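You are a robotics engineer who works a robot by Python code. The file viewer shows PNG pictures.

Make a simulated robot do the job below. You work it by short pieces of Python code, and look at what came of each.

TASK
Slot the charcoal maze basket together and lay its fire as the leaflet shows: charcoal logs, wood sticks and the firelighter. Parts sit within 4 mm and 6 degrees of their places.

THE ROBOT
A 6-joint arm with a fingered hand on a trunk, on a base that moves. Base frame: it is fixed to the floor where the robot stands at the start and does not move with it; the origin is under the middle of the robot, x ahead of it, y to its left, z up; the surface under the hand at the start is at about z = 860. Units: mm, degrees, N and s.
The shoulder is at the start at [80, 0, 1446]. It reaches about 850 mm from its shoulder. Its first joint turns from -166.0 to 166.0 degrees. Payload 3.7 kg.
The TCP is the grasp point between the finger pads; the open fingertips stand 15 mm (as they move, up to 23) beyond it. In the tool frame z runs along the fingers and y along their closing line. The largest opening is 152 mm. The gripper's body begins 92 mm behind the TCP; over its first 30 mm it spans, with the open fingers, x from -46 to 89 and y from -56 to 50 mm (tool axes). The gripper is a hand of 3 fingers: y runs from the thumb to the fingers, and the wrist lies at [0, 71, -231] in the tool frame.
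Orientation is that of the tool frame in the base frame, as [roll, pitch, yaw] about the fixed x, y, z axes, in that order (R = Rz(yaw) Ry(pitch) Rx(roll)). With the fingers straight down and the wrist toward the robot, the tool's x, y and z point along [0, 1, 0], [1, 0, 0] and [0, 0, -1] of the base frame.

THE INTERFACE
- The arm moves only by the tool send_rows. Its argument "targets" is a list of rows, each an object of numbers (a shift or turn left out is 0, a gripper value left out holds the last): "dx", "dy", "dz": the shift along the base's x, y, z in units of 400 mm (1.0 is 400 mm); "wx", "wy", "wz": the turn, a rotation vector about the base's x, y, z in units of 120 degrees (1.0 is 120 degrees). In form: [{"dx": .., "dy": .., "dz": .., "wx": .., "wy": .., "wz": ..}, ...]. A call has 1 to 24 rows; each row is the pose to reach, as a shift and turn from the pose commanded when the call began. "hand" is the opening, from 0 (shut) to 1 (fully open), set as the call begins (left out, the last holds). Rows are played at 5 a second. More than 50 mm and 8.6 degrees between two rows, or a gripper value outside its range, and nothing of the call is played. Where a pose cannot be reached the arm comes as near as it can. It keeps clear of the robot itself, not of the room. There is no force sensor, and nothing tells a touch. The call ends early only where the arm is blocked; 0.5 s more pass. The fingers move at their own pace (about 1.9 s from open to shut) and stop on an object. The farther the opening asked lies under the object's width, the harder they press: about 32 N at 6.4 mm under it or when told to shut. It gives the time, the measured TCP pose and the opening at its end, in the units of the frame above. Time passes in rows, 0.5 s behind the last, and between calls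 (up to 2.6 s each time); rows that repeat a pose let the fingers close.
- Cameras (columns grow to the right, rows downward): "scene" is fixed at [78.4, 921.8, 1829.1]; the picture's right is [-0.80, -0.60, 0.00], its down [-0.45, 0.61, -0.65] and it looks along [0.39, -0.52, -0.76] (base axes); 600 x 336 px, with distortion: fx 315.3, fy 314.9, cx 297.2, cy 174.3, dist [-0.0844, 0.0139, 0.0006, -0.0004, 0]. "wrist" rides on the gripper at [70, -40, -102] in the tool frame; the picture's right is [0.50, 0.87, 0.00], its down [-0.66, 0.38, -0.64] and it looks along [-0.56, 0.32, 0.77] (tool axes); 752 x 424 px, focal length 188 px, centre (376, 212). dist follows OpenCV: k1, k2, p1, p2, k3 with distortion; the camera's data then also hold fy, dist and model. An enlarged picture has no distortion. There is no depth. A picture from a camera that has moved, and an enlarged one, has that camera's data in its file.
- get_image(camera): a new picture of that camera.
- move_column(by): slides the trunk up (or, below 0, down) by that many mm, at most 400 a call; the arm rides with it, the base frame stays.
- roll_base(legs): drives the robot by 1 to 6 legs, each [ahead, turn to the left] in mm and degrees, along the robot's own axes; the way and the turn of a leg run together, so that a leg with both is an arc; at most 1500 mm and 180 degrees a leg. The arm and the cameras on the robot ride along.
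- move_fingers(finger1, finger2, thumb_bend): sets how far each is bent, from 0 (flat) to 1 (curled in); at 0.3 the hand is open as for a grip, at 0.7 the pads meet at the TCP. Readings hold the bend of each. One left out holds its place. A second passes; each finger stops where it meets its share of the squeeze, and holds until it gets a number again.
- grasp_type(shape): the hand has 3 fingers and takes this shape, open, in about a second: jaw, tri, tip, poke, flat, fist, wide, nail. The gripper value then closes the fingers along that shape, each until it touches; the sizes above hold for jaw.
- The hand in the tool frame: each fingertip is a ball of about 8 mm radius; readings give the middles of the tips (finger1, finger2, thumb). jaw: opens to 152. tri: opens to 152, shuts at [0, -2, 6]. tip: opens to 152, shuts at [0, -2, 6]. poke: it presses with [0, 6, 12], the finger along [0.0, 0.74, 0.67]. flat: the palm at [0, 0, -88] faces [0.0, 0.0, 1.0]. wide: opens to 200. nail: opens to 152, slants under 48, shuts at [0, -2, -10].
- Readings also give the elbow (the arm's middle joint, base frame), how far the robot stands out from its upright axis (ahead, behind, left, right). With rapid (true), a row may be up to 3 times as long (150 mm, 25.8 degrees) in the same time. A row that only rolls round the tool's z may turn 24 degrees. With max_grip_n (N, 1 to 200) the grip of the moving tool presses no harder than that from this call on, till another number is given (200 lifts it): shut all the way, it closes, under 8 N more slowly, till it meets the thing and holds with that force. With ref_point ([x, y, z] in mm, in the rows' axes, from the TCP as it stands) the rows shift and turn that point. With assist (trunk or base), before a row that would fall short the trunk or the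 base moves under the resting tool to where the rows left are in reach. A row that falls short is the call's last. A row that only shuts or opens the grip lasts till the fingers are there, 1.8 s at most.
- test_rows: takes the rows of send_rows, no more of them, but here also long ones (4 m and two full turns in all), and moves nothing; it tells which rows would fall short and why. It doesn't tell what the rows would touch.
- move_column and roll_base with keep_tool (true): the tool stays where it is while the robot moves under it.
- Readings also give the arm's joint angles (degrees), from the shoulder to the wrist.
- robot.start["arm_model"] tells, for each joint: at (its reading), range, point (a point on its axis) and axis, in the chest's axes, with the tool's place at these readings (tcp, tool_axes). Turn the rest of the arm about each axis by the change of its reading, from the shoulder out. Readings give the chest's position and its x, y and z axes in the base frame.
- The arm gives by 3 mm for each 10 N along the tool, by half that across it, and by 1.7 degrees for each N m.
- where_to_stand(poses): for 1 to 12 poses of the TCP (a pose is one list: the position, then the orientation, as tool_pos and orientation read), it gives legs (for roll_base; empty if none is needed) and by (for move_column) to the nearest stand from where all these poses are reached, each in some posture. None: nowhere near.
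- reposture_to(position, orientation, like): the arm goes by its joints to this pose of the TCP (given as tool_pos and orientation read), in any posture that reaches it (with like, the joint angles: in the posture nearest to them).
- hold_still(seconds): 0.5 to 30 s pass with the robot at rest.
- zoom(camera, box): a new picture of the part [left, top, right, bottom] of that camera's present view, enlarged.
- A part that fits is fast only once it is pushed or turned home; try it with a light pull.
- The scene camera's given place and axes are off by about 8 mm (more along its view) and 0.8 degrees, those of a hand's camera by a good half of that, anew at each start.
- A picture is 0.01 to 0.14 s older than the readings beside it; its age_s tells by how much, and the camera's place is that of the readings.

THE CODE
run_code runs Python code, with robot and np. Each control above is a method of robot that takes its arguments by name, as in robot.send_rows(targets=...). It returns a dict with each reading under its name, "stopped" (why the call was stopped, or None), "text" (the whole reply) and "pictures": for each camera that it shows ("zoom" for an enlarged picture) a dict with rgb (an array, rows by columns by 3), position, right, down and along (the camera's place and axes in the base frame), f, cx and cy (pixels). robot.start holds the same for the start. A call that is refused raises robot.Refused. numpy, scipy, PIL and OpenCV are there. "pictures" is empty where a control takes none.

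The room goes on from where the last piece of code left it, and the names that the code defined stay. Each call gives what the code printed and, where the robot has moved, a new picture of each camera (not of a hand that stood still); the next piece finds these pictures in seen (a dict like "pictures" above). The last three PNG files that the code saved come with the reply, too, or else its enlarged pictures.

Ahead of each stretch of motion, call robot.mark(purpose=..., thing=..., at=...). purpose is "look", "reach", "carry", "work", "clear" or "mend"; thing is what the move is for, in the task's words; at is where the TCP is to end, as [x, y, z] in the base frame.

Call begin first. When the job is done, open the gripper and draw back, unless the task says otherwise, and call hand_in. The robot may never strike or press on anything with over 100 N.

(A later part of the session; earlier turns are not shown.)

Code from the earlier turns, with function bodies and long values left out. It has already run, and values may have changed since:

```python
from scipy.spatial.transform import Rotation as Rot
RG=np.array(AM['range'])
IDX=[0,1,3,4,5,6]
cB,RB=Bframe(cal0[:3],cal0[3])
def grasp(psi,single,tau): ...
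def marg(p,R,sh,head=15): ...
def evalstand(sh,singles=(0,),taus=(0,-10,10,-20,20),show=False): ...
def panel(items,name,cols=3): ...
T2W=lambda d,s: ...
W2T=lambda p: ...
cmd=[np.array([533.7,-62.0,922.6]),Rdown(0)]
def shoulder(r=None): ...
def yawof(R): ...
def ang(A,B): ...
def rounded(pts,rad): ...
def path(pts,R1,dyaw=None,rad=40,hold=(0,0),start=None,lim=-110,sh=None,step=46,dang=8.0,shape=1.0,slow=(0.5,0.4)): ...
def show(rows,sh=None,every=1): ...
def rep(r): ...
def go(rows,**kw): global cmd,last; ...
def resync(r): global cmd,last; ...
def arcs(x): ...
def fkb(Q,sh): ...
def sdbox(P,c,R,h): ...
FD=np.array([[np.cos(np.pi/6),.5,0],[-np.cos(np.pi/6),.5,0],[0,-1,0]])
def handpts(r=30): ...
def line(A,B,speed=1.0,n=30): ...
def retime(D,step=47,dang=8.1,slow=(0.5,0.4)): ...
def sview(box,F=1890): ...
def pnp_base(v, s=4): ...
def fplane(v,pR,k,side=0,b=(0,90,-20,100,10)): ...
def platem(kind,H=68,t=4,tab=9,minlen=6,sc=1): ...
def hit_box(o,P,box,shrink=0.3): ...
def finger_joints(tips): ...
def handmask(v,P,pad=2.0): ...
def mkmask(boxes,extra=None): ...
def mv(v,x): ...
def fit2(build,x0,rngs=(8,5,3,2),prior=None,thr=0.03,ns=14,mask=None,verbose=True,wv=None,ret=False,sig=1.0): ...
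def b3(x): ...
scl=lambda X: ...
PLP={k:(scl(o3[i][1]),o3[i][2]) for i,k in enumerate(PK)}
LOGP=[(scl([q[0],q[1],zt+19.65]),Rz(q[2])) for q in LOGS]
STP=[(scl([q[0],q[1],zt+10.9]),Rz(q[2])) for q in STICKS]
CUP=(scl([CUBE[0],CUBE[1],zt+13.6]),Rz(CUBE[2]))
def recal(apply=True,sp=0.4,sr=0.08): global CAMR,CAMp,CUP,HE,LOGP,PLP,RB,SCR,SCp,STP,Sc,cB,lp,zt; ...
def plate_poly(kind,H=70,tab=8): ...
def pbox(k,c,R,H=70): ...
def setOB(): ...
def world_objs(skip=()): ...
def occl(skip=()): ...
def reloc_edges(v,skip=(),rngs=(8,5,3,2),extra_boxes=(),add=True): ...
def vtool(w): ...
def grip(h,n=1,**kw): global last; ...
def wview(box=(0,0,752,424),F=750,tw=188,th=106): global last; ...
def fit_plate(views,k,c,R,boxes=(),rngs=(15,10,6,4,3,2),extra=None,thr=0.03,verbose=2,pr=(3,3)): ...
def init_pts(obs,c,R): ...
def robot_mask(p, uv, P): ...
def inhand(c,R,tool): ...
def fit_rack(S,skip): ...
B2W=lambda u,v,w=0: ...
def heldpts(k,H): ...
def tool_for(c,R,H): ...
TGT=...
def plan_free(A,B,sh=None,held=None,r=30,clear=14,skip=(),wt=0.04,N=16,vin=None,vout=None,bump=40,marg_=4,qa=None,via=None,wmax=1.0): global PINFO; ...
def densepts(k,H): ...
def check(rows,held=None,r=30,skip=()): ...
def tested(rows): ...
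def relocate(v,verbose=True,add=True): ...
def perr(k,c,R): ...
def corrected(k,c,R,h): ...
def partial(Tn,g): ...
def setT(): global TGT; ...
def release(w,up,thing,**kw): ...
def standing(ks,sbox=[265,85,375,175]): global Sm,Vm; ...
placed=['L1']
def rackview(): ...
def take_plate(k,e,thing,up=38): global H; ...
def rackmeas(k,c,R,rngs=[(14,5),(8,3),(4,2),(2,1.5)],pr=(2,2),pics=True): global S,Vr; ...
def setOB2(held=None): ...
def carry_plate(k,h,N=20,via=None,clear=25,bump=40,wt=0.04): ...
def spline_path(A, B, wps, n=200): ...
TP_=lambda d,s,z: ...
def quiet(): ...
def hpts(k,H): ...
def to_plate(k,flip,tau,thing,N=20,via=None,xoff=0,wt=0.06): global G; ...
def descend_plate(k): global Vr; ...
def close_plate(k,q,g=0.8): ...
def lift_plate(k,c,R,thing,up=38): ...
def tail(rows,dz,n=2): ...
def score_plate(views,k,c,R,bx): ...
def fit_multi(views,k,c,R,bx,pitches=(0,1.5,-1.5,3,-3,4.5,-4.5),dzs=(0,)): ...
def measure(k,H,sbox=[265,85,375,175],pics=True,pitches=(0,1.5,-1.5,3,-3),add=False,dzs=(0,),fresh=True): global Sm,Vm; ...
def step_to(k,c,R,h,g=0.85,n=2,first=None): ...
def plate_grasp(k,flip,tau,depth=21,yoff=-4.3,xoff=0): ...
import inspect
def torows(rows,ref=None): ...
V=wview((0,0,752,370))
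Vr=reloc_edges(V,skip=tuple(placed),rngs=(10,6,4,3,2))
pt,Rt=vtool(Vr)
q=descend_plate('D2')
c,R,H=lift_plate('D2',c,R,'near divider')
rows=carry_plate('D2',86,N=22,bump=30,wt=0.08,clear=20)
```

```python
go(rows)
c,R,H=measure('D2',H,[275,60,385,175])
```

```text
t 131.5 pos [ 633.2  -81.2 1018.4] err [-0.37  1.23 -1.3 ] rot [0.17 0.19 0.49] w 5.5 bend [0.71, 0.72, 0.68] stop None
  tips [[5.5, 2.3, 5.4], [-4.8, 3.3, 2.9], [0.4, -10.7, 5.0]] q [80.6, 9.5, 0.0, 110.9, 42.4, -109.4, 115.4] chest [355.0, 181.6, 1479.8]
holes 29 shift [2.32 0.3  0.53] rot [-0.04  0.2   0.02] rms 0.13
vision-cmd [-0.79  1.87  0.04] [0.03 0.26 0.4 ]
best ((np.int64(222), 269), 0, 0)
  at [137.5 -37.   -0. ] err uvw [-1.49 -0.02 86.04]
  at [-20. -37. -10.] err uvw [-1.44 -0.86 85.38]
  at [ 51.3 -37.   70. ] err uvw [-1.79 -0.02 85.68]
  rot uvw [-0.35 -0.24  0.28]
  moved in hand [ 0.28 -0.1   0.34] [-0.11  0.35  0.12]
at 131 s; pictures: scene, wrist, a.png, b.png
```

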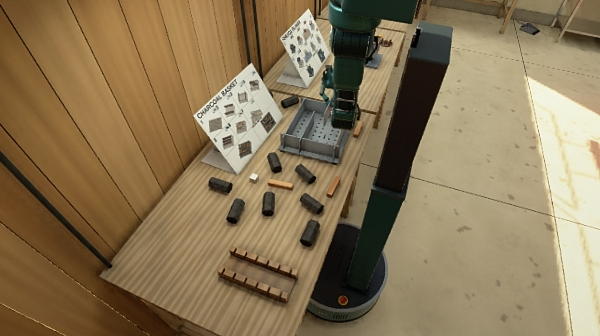

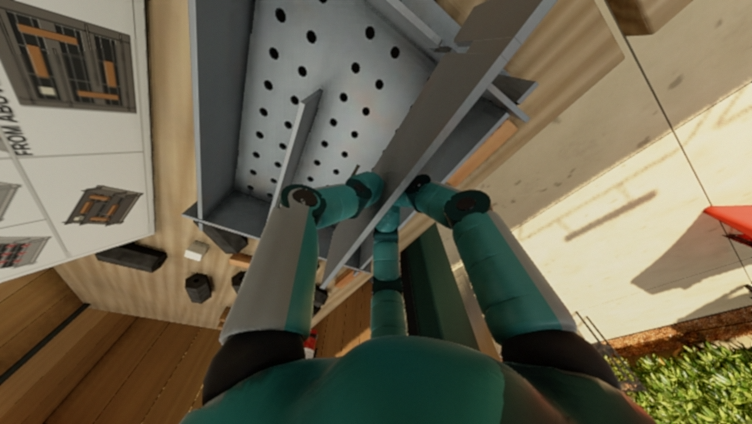

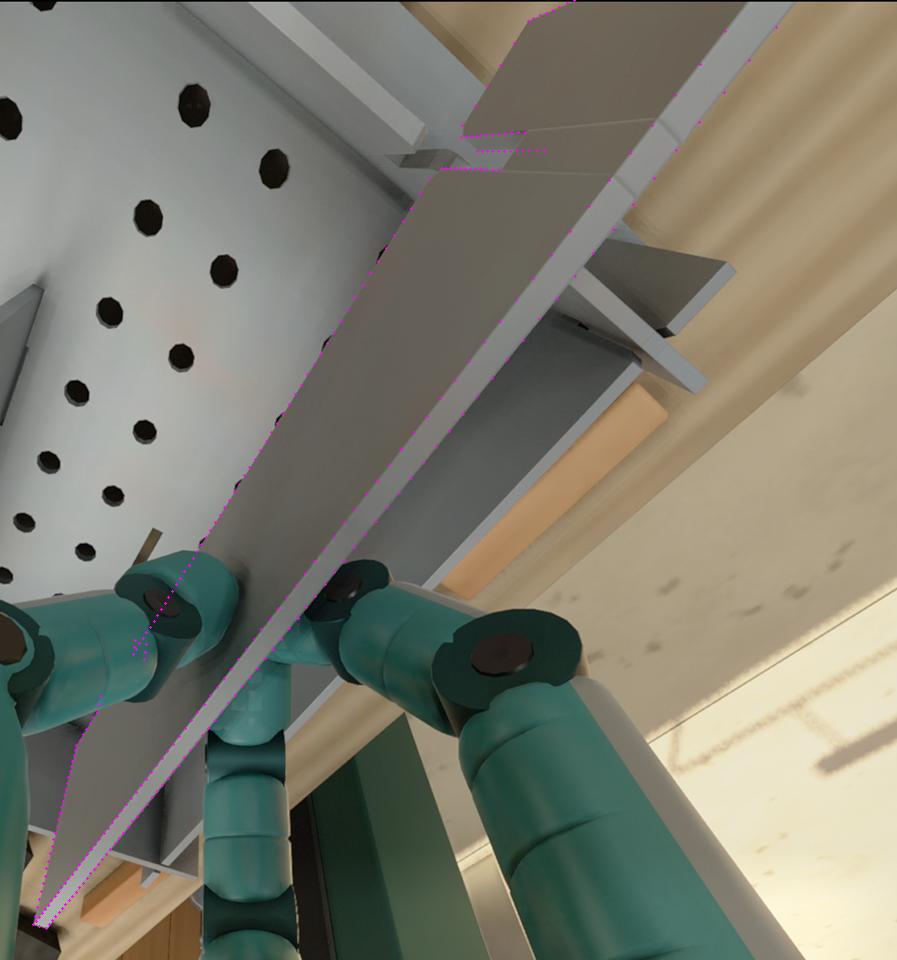

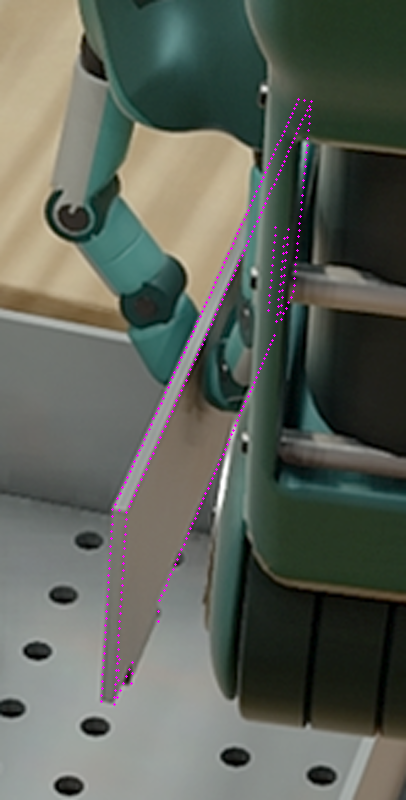

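```python
Tn=corrected('D2',c,R,41); Tn=(cmd[0]+(Tn[0]-cmd[0])*[0.8,0.8,1],Tn[1]); print('move',RB.T@(Tn[0]-cmd[0]))
go([(cmd[0]+(Tn[0]-cmd[0])*[1,1,f],Tn[1]) for f in (0.15,0.4,0.68,0.9,1.0)])
c,R,H=measure('D2',H,[275,70,385,175],pics=False)
assert abs((RB.T@(c-TGT['D2'][0]))[2]-41)<2 and np.abs((RB.T@(c-TGT['D2'][0]))[:2]).max()<2.5
Tn=corrected('D2',c,R,13.5); Tn=(cmd[0]+(Tn[0]-cmd[0])*[0.75,0.75,1],Tn[1]); print('move',RB.T@(Tn[0]-cmd[0]))
go([(cmd[0]+(Tn[0]-cmd[0])*[1,1,f],Tn[1]) for f in (0.08,0.3,0.6,0.85,1.0)])
c,R,H=measure('D2',H,[275,80,385,175])
```

```text
move [  1.35   0.09 -44.71]
t 132.8 pos [634.6 -82.8 973.4] err [ 0.54  0.87 -1.59] rot [0.14 0.12 0.17] w 5.5 bend [0.71, 0.72, 0.68] stop None
  tips [[5.5, 2.3, 5.4], [-4.8, 3.3, 2.9], [0.4, -10.7, 5.0]] q [81.0, 7.6, 0.0, 103.1, 40.9, -102.1, 109.1] chest [354.6, 181.6, 1479.8]
holes 21 shift [-0.33  0.25  1.59] rot [0.13 0.12 0.01] rms 0.17
vision-cmd [-0.97  0.81 -0.11] [0.01 0.24 0.21]
best ((np.int64(228), 258), 3, 0)
  at [137.5 -37.   -0. ] err uvw [ 0.67 -0.55 41.18]
  at [-20. -37. -10.] err uvw [ 0.7  -0.45 40.72]
  at [ 51.3 -37.   70. ] err uvw [ 0.46 -0.5  40.93]
  rot uvw [-0.   -0.17 -0.03]
  moved in hand [-0.15 -0.03 -0.08] [-0.01  0.14 -0.16]
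move [ -0.38   0.37 -27.43]
t 134.0 pos [633.8 -83.2 948.7] err [-0.49 -0.02  1.14] rot [-0.02  0.07  0.14] w 5.5 bend [0.71, 0.72, 0.68] stop None
  tips [[5.5, 2.3, 5.4], [-4.8, 3.3, 2.9], [0.4, -10.7, 5.0]] q [80.8, 7.0, 0.0, 98.1, 40.3, -97.8, 105.5] chest [353.6, 181.8, 1478.4]
holes 23 shift [ 0.88  0.54 -0.09] rot [ 0.07  0.07 -0.04] rms 0.22
vision-cmd [-0.56  0.34  1.24] [-0.11  0.14  0.22]
best ((np.int64(235), 269), -1.5, 0)
  at [137.5 -37.   -0. ] err uvw [ 0.46  0.13 14.18]
  at [-20. -37. -10.] err uvw [ 0.41  0.25 14.96]
  at [ 51.3 -37.   70. ] err uvw [ 0.8  -0.   14.61]
  rot uvw [ 0.15  0.28 -0.04]
  moved in hand [0.15 0.11 0.25] [ 0.09 -0.42  0.05]
at 134 s; pictures: scene, wrist, z.png, a.png, b.png
```

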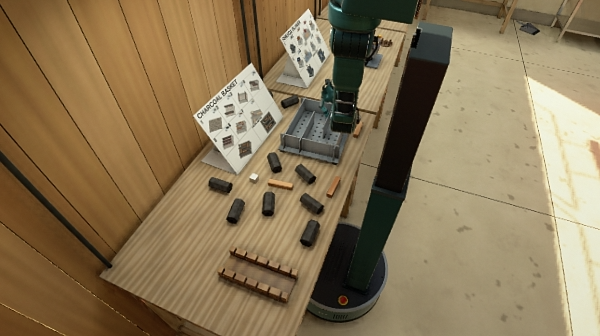

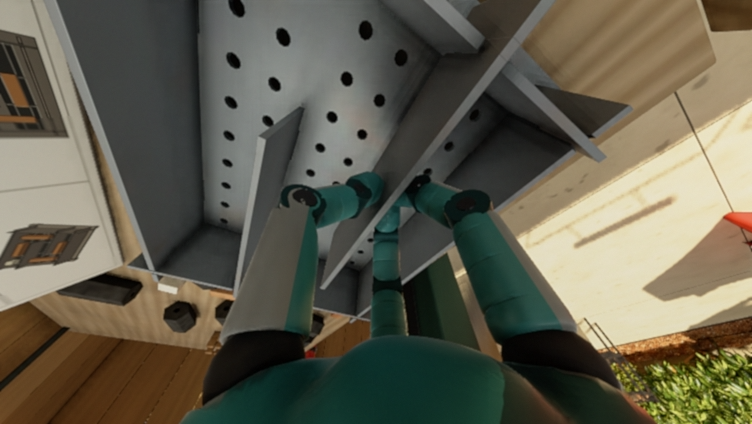

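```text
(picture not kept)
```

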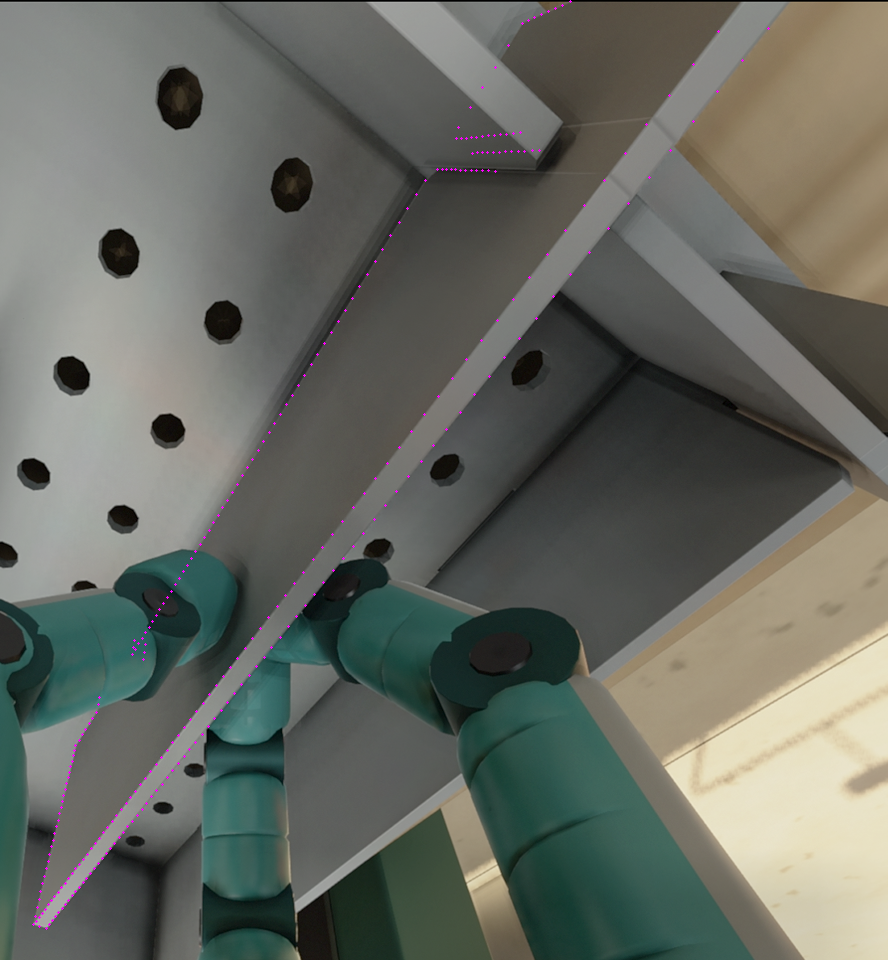

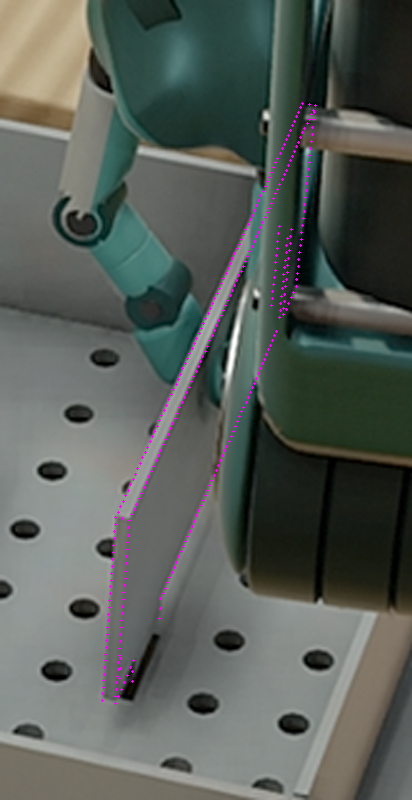

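```python
Tc=corrected('D2',c,R,5.5); Tn=partial(Tc,0.6); Tn=(np.r_[Tn[0][:2],Tc[0][2]+0.5],Tn[1]); print('move',RB.T@(Tn[0]-cmd[0]))
go([(cmd[0]+(Tn[0]-cmd[0])*[1,1,f],Tn[1]) for f in (0.3,0.7,1.0)])
c,R,H=measure('D2',H,[275,80,385,175],pics=False)
e=RB.T@(c-TGT['D2'][0]); assert e[2]<7.8 and abs(np.degrees(RB.T@Rot.from_matrix(R@TGT['D2'][1].T).as_rotvec())[1])<1.0
Tc=corrected('D2',c,R,-2.5); Tn=partial(Tc,0.5); Tn=(np.r_[Tn[0][:2],Tc[0][2]],Tn[1]); print('move',RB.T@(Tn[0]-cmd[0]))
go([(cmd[0]+(Tn[0]-cmd[0])*[1,1,f],Tn[1]) for f in (0.55,1.0)])
c,R,H=measure('D2',H,[275,80,385,175])
```

```text
move [-0.43 -0.03 -8.6 ]
t 134.9 pos [633.8 -82.7 940.6] err [-0.34  0.08  1.64] rot [0.27 0.07 0.12] w 5.5 bend [0.71, 0.72, 0.68] stop None
  tips [[5.5, 2.3, 5.4], [-4.8, 3.3, 2.9], [0.4, -10.7, 5.0]] q [80.9, 6.8, 0.0, 96.6, 40.1, -96.5, 104.4] chest [353.8, 181.5, 1478.4]
holes 21 shift [0.79 0.47 0.64] rot [-0.01  0.06 -0.04] rms 0.25
vision-cmd [-0.58 -0.13  1.41] [0.11 0.12 0.15]
best ((np.int64(206), 262), -3, 0)
  at [137.5 -37.   -0. ] err uvw [-1.77  0.17  4.96]
  at [-20. -37. -10.] err uvw [-1.92  0.48  7.62]
  at [ 51.3 -37.   70. ] err uvw [-0.57 -0.16  6.4 ]
  rot uvw [ 0.38  0.97 -0.09]
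  moved in hand [-1.41 -0.02 -0.21] [ 0.23 -0.66  0.01]
move [ 0.44  0.02 -8.86]
t 135.7 pos [633.5 -82.8 933.9] err [-0.79  0.39  3.8 ] rot [0.03 0.12 0.07] w 5.9 bend [0.71, 0.72, 0.68] stop None
  tips [[5.5, 2.3, 5.4], [-4.8, 3.3, 2.9], [0.4, -10.7, 5.0]] q [80.6, 6.3, 0.0, 95.8, 39.6, -94.9, 103.3] chest [352.9, 183.1, 1479.0]
holes 21 shift [ 0.05 -0.37  0.54] rot [-0.04  0.06  0.1 ] rms 0.28
vision-cmd [-1.07  0.67  3.79] [-0.12  0.12  0.15]
best ((np.int64(206), 256), 3, 0)
  at [137.5 -37.   -0. ] err uvw [0.2  0.04 0.8 ]
  at [-20. -37. -10.] err uvw [ 0.26 -0.81 -0.09]
  at [ 51.3 -37.   70. ] err uvw [-0.19 -0.16  0.31]
  rot uvw [-0.2  -0.32  0.3 ]
  moved in hand [ 1.05 -0.14 -0.42] [-0.32  0.59 -0.34]
at 136 s; pictures: scene, wrist, z.png, a.png, b.png
```

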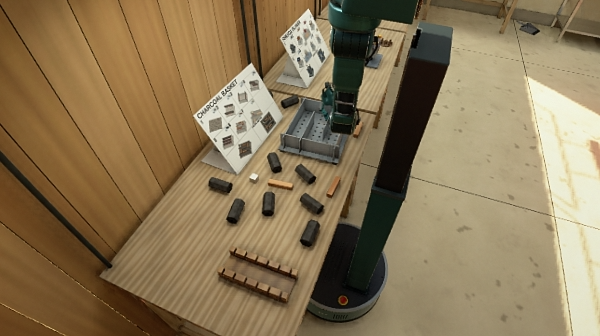

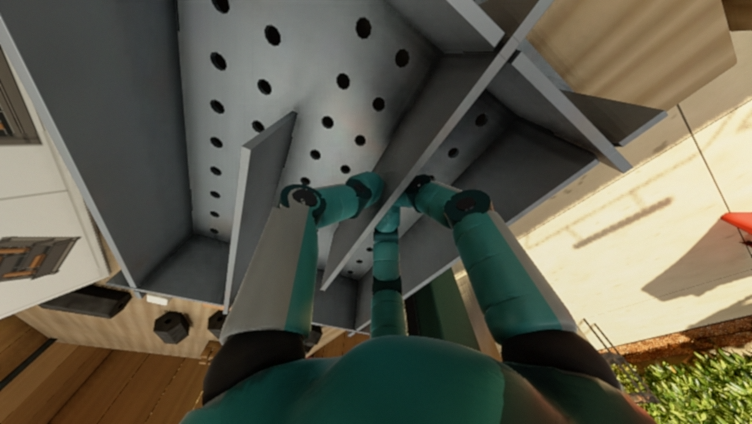

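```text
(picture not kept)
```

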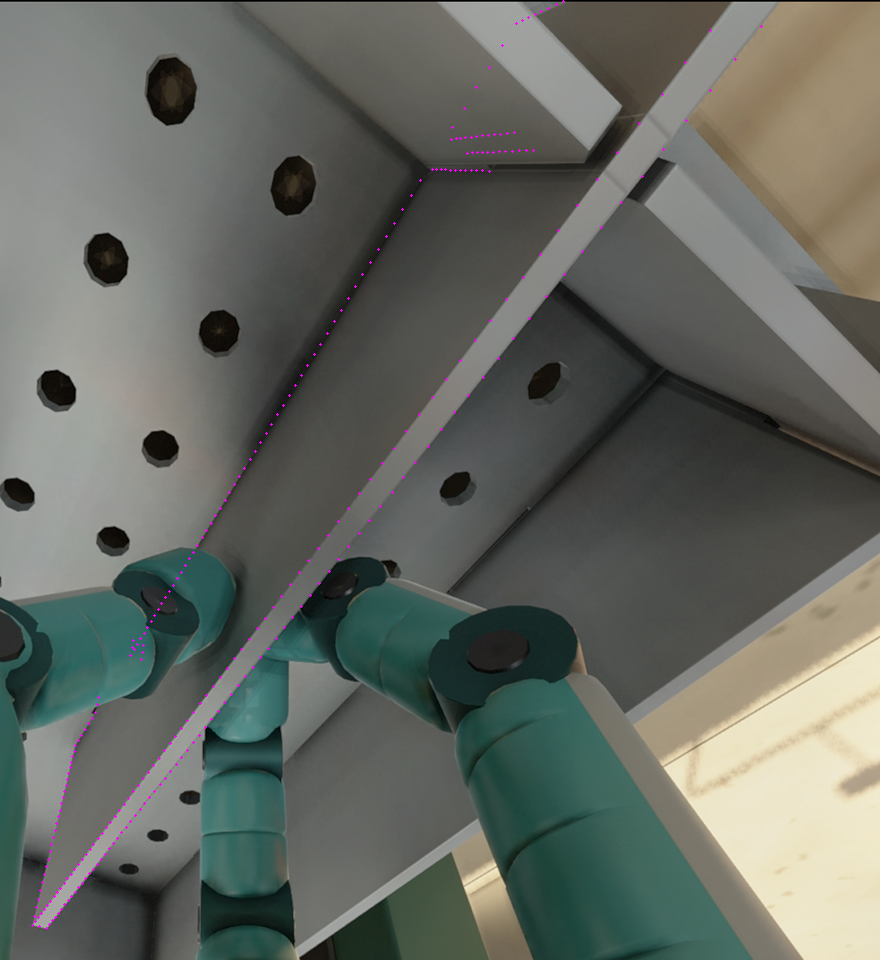

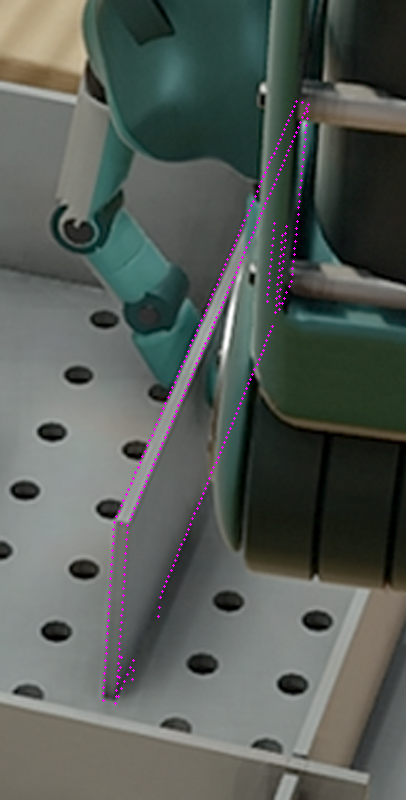

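```python
PLP['D2']=TGT['D2']; placed.append('D2')
release(26,46,'near divider')
standing(['D2','D1','E2','E1','L1','L2'],sbox=[265,80,385,180])
```

```text
t 137.9 pos [635.9 -84.3 976.9] err [ 1.61 -1.11  0.8 ] rot [0.03 0.12 0.07] w 26.2 bend [0.63, 0.63, 0.63] stop None
  tips [[19.4, 10.1, 6.5], [-19.0, 10.9, 5.6], [0.2, -22.1, 6.0]] q [80.6, 7.8, 0.0, 103.6, 40.5, -102.0, 109.3] chest [353.0, 182.0, 1479.2]
holes 25 shift [ 0.48 -0.59 -0.58] rot [-0.02  0.07  0.08] rms 0.19
vision-cmd [ 0.31 -1.93  1.37]
n 280 med 0.26 inl 0.85 sd 
plate corr [-0.28  0.44 -0.12  0.03  0.01  0.16]
  at [137.5 -37.   -0. ] err uvw [ 0.29 -0.24 -0.11]
  at [-20. -37. -10.] err uvw [ 0.29 -0.67 -0.13]
  at [ 51.3 -37.   70. ] err uvw [ 0.28 -0.44 -0.12]
  rot uvw [-0.03 -0.01  0.16]
n 303 med 0.19 inl 0.94 sd 
plate corr [-0.06  0.25 -0.41 -0.2   0.03  0.05]
  at [-137.5   37.     0. ] err uvw [ 0.1   0.25 -0.24]
  at [ 20.  37. -10.] err uvw [ 0.09  0.58 -0.33]
  at [-51.3  37.   70. ] err uvw [ 0.14  0.57 -0.29]
  rot uvw [-0.1   0.03  0.13]
n 231 med 0.22 inl 0.92 sd 
plate corr [ 0.3  -0.03 -0.73  0.68  0.32 -0.14]
  at [137.5 111.    0. ] err uvw [-0.33  0.01 -0.15]
  at [ 137.5 -111.    -0. ] err uvw [ 0.45  0.02 -0.07]
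  at [137.5   0.   70. ] err uvw [ 0.02  0.04 -0.11]
  rot uvw [-0.02 -0.04  0.2 ]
n 387 med 0.12 inl 0.87 sd 
plate corr [ 0.05 -0.81 -0.67  0.11 -0.4   0.42]
  at [-137.5 -111.    -0. ] err uvw [ 2.23  0.16 -1.55]
  at [-137.5  111.     0. ] err uvw [-0.03  0.15 -0.02]
  at [-137.5    0.    70. ] err uvw [ 1.29 -0.32 -0.78]
  rot uvw [0.39 0.15 0.59]
n 491 med 0.13 inl 0.97 sd 
plate corr [-0.11 -0.12 -0.16  0.05 -0.06  0.05]
  at [ 80. 111. -10.] err uvw [-0.27  0.65 -0.09]
  at [-80. 111. -10.] err uvw [-0.27  0.4  -0.13]
  at [ -0. 111.  70.] err uvw [-0.29  0.51 -0.11]
  rot uvw [ 0.01 -0.02  0.09]
n 273 med 0.17 inl 0.97 sd 
plate corr [ 0.78 -0.26  0.09  0.14  0.08  0.15]
  at [  80. -111.  -10.] err uvw [-0.21 -0.14  0.53]
  at [ -80. -111.  -10.] err uvw [-0.21 -0.19  0.1 ]
  at [   0. -111.   70.] err uvw [-0.43  0.13  0.32]
  rot uvw [-0.21 -0.15  0.02]
at 138 s; pictures: scene, wrist, a.png, b.png
```

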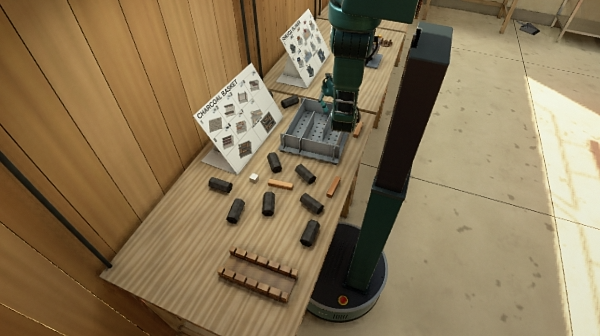

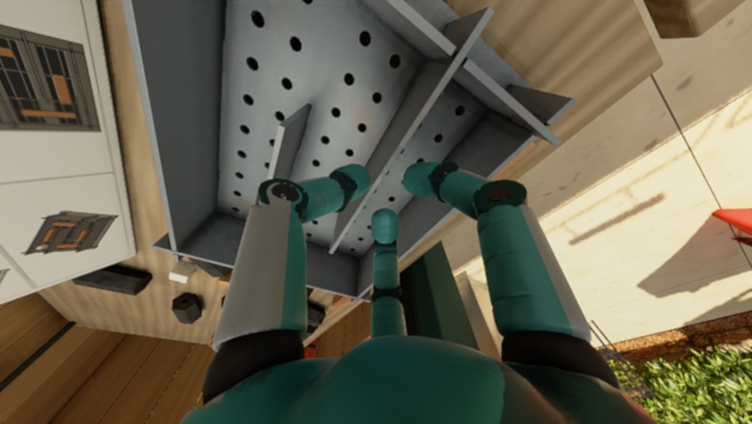

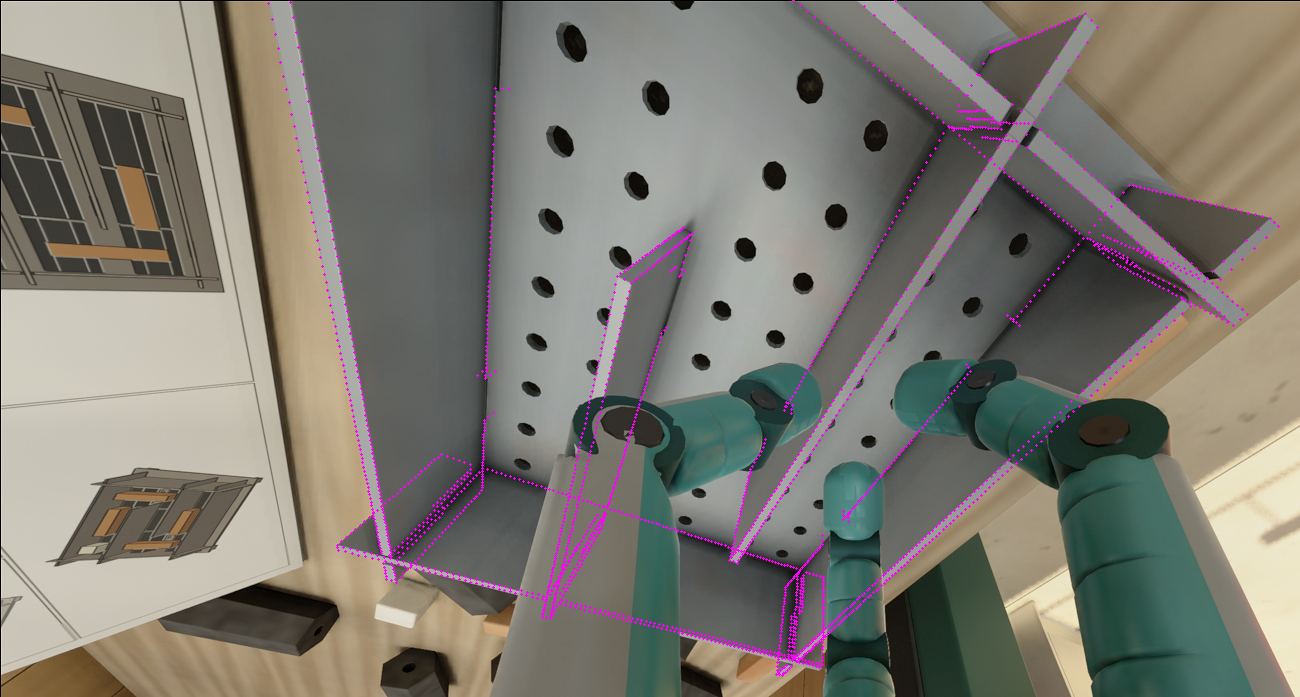

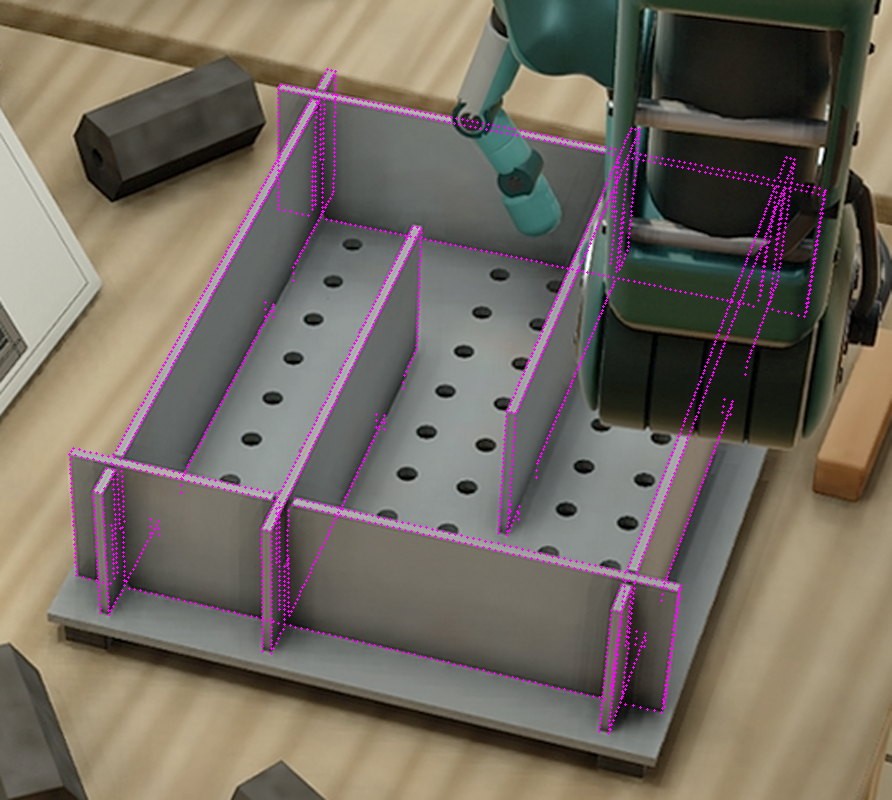

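```python
PLP['E1']=TGT['E1']
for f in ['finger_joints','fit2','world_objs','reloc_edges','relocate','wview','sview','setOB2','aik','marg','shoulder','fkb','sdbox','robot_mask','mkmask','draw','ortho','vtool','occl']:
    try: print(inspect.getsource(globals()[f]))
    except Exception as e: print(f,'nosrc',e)
```

```text
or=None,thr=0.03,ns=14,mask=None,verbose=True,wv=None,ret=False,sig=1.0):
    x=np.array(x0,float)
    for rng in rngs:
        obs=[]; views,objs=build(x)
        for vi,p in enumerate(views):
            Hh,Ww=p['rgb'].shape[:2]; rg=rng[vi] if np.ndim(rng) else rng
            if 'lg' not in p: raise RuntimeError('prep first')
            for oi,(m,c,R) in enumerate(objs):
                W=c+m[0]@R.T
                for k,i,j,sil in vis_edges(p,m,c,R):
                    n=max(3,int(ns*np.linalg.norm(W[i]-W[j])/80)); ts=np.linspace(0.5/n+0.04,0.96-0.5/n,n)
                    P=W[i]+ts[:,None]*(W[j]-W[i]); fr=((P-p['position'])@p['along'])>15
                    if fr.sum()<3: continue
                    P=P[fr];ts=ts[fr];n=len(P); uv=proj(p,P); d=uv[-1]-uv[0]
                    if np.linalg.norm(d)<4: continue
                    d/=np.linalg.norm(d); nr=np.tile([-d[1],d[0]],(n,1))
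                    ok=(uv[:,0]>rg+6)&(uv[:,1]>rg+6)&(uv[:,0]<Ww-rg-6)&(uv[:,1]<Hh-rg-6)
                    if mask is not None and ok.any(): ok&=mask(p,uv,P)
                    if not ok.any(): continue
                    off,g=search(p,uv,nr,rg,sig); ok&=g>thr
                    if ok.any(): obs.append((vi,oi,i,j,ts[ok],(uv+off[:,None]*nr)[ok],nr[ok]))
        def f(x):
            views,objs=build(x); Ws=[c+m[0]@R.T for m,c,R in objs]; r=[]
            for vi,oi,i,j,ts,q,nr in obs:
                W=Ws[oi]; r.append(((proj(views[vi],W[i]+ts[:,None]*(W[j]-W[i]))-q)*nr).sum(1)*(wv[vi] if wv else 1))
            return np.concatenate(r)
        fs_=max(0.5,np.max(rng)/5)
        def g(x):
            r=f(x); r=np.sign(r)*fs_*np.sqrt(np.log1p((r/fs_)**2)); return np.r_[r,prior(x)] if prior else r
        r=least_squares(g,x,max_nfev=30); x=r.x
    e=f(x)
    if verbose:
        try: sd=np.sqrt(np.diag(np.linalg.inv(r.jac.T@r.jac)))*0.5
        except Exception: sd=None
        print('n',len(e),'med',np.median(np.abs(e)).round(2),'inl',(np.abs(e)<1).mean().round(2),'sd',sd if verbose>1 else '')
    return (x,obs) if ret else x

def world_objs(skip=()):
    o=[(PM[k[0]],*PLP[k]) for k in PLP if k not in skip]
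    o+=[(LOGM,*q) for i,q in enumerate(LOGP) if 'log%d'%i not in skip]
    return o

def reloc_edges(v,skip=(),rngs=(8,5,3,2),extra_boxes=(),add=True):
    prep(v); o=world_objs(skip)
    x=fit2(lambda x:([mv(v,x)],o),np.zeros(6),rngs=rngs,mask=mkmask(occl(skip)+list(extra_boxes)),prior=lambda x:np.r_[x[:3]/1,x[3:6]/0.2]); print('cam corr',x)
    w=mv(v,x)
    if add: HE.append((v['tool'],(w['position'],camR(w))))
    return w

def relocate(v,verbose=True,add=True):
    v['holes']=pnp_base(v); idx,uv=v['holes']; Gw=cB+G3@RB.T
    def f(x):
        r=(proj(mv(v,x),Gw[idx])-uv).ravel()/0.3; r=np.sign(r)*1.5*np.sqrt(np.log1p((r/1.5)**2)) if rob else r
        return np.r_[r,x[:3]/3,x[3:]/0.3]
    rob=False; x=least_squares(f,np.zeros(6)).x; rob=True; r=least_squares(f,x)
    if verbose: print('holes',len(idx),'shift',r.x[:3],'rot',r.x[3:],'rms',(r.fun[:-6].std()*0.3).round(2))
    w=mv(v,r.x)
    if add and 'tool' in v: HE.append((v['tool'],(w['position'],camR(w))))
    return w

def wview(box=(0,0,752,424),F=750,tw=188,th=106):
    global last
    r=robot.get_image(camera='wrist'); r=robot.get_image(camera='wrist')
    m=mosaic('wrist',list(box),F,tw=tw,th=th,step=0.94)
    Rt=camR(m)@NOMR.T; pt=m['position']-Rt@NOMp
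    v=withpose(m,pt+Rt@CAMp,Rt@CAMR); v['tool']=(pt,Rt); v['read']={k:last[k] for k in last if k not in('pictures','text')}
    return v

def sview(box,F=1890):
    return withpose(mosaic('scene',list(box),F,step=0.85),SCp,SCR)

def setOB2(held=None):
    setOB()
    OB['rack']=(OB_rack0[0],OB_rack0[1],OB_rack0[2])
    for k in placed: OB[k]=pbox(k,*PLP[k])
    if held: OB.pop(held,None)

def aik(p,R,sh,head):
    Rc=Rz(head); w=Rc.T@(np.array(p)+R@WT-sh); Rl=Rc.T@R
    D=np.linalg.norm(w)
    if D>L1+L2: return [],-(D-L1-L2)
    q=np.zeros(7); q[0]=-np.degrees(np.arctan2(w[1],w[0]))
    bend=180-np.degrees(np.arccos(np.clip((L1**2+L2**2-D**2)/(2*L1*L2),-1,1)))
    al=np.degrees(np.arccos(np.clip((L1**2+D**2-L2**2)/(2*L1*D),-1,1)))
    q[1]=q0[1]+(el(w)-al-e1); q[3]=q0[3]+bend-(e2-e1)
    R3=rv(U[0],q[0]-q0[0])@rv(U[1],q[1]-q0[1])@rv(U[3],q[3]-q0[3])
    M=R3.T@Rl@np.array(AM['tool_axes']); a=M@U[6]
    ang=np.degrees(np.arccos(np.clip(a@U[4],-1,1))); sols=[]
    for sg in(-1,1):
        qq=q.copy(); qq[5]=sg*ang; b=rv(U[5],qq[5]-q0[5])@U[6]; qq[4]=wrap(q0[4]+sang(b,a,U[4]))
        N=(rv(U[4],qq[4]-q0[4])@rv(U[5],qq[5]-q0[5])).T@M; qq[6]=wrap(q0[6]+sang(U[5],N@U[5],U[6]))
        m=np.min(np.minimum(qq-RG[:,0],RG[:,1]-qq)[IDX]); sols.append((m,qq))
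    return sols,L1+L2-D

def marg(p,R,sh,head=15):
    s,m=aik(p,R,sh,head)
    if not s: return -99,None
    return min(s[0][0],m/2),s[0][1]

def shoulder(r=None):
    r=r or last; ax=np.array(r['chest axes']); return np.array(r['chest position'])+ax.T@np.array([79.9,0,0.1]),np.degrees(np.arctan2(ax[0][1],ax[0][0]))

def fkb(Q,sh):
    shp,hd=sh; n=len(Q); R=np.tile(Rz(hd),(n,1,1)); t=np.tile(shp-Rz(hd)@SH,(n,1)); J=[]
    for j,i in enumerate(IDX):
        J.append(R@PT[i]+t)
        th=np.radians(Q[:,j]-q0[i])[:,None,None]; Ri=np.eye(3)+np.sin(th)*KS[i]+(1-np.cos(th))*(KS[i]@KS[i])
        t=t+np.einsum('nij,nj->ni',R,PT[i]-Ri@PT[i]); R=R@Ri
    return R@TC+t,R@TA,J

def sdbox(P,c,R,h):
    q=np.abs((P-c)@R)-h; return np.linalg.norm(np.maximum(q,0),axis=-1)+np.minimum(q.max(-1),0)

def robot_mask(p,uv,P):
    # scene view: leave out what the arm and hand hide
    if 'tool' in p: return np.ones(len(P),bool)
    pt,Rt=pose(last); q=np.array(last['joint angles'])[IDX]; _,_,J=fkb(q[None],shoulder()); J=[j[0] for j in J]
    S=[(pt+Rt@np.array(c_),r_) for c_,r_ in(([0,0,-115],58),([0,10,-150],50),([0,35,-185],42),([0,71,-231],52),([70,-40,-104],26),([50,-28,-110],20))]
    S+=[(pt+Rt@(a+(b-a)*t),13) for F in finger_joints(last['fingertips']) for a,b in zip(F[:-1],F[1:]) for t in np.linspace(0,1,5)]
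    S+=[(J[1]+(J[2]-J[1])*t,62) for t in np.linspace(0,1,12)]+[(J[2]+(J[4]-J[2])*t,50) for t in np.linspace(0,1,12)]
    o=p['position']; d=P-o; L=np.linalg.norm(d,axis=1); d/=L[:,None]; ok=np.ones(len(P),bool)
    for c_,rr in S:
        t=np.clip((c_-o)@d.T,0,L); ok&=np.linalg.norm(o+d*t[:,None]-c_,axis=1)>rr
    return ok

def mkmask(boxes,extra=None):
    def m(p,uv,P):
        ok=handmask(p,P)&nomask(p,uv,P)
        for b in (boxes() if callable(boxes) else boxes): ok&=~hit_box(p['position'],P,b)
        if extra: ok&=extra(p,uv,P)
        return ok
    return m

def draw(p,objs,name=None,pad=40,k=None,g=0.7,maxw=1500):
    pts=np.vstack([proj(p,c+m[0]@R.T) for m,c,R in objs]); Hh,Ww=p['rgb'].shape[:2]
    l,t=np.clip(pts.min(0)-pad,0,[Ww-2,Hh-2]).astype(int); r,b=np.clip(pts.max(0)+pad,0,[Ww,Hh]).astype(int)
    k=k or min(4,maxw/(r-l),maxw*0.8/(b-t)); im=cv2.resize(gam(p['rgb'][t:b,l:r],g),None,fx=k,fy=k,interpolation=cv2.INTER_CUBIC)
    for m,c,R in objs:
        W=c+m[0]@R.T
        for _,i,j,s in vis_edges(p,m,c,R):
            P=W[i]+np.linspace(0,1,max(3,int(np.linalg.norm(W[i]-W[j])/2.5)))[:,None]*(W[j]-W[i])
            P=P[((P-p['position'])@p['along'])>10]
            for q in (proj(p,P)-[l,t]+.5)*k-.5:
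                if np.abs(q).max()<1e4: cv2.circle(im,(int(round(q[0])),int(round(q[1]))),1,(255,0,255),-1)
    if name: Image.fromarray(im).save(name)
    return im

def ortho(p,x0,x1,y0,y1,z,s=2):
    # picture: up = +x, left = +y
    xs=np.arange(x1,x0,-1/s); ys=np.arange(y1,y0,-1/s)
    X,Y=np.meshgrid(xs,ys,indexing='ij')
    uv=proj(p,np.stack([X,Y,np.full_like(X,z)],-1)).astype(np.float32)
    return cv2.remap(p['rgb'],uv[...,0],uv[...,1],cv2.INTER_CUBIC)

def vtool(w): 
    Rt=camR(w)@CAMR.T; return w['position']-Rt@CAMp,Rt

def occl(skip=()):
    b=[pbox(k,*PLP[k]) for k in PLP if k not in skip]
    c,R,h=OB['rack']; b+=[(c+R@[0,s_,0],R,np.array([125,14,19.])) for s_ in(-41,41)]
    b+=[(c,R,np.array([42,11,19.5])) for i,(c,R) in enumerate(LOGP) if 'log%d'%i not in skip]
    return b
at 138 s; pictures: none, as the robot has not moved
```

```python
import os,glob
print(sorted(glob.glob('*.png')), os.getcwd())
z=robot.zoom(camera='scene',box=[190,60,290,176])
for i,(c_,R_) in enumerate(LOGP): print(i,c_.round(1),np.degrees(np.arctan2(R_[1,0],R_[0,0])).round(1),W2T(c_).round(0))
for i,(c_,R_) in enumerate(STP): print('st',i,c_.round(1),np.degrees(np.arctan2(R_[1,0],R_[0,0])).round(1),W2T(c_).round(0))
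print(CUP, RG, IDX, FD)
```

```text
['LF.png', 'LFa.png', 'LFb.png', 'S0.png', 'S1.png', 'W0.png', 'a.png', 'b.png', 'base.png', 'c.png', 'l1.png', 'l2.png', 'l3.png', 'leaf.png', 'ra.png', 'rack.png', 'rb.png', 'top.png', 'z.png'] /workdir/runs/start0
0 [796.3 471.1 880.3] 15.0 [483. 249.]
1 [659.1 526.3 880.3] -65.6 [365. 338.]
2 [580.8 428.9 880.3] -53.6 [264. 264.]
3 [698.2 249.4 880.2] -36.2 [331.  60.]
4 [555.4 224.4 880.2] -15.0 [186.  73.]
5 [450.  331.2 880.3] -7.0 [112. 203.]
6 [381.8 440.4 880.3] -76.2 [ 74. 327.]
7 [ 906.5 -133.2  880. ] -109.5 [ 433. -363.]
st 0 [606.7 323.5 871.4] 21.2 [261. 155.]
st 1 [428.9 207.9 871.4] -79.1 [60. 90.]
st 2 [ 768.8 -206.6  871.2] 14.8 [ 281. -399.]
st 3 [ 520.8 -155.7  871.2] -75.1 [  54. -285.]
(array([712.11, 363.34, 874.12]), array([[ 0.99, -0.14,  0.  ],
       [ 0.14,  0.99, -0.  ],
       [-0.  ,  0.  ,  1.  ]])) [[-164.  164.]
 [ -66.  124.]
 [   0.    0.]
 [   2.  147.]
 [-164.  164.]
 [-115.   55.]
 [-172.  172.]] [0, 1, 3, 4, 5, 6] [[ 0.87  0.5   0.  ]
 [-0.87  0.5   0.  ]
 [ 0.   -1.    0.  ]]
at 138 s; pictures: 1813_zoom.png
```

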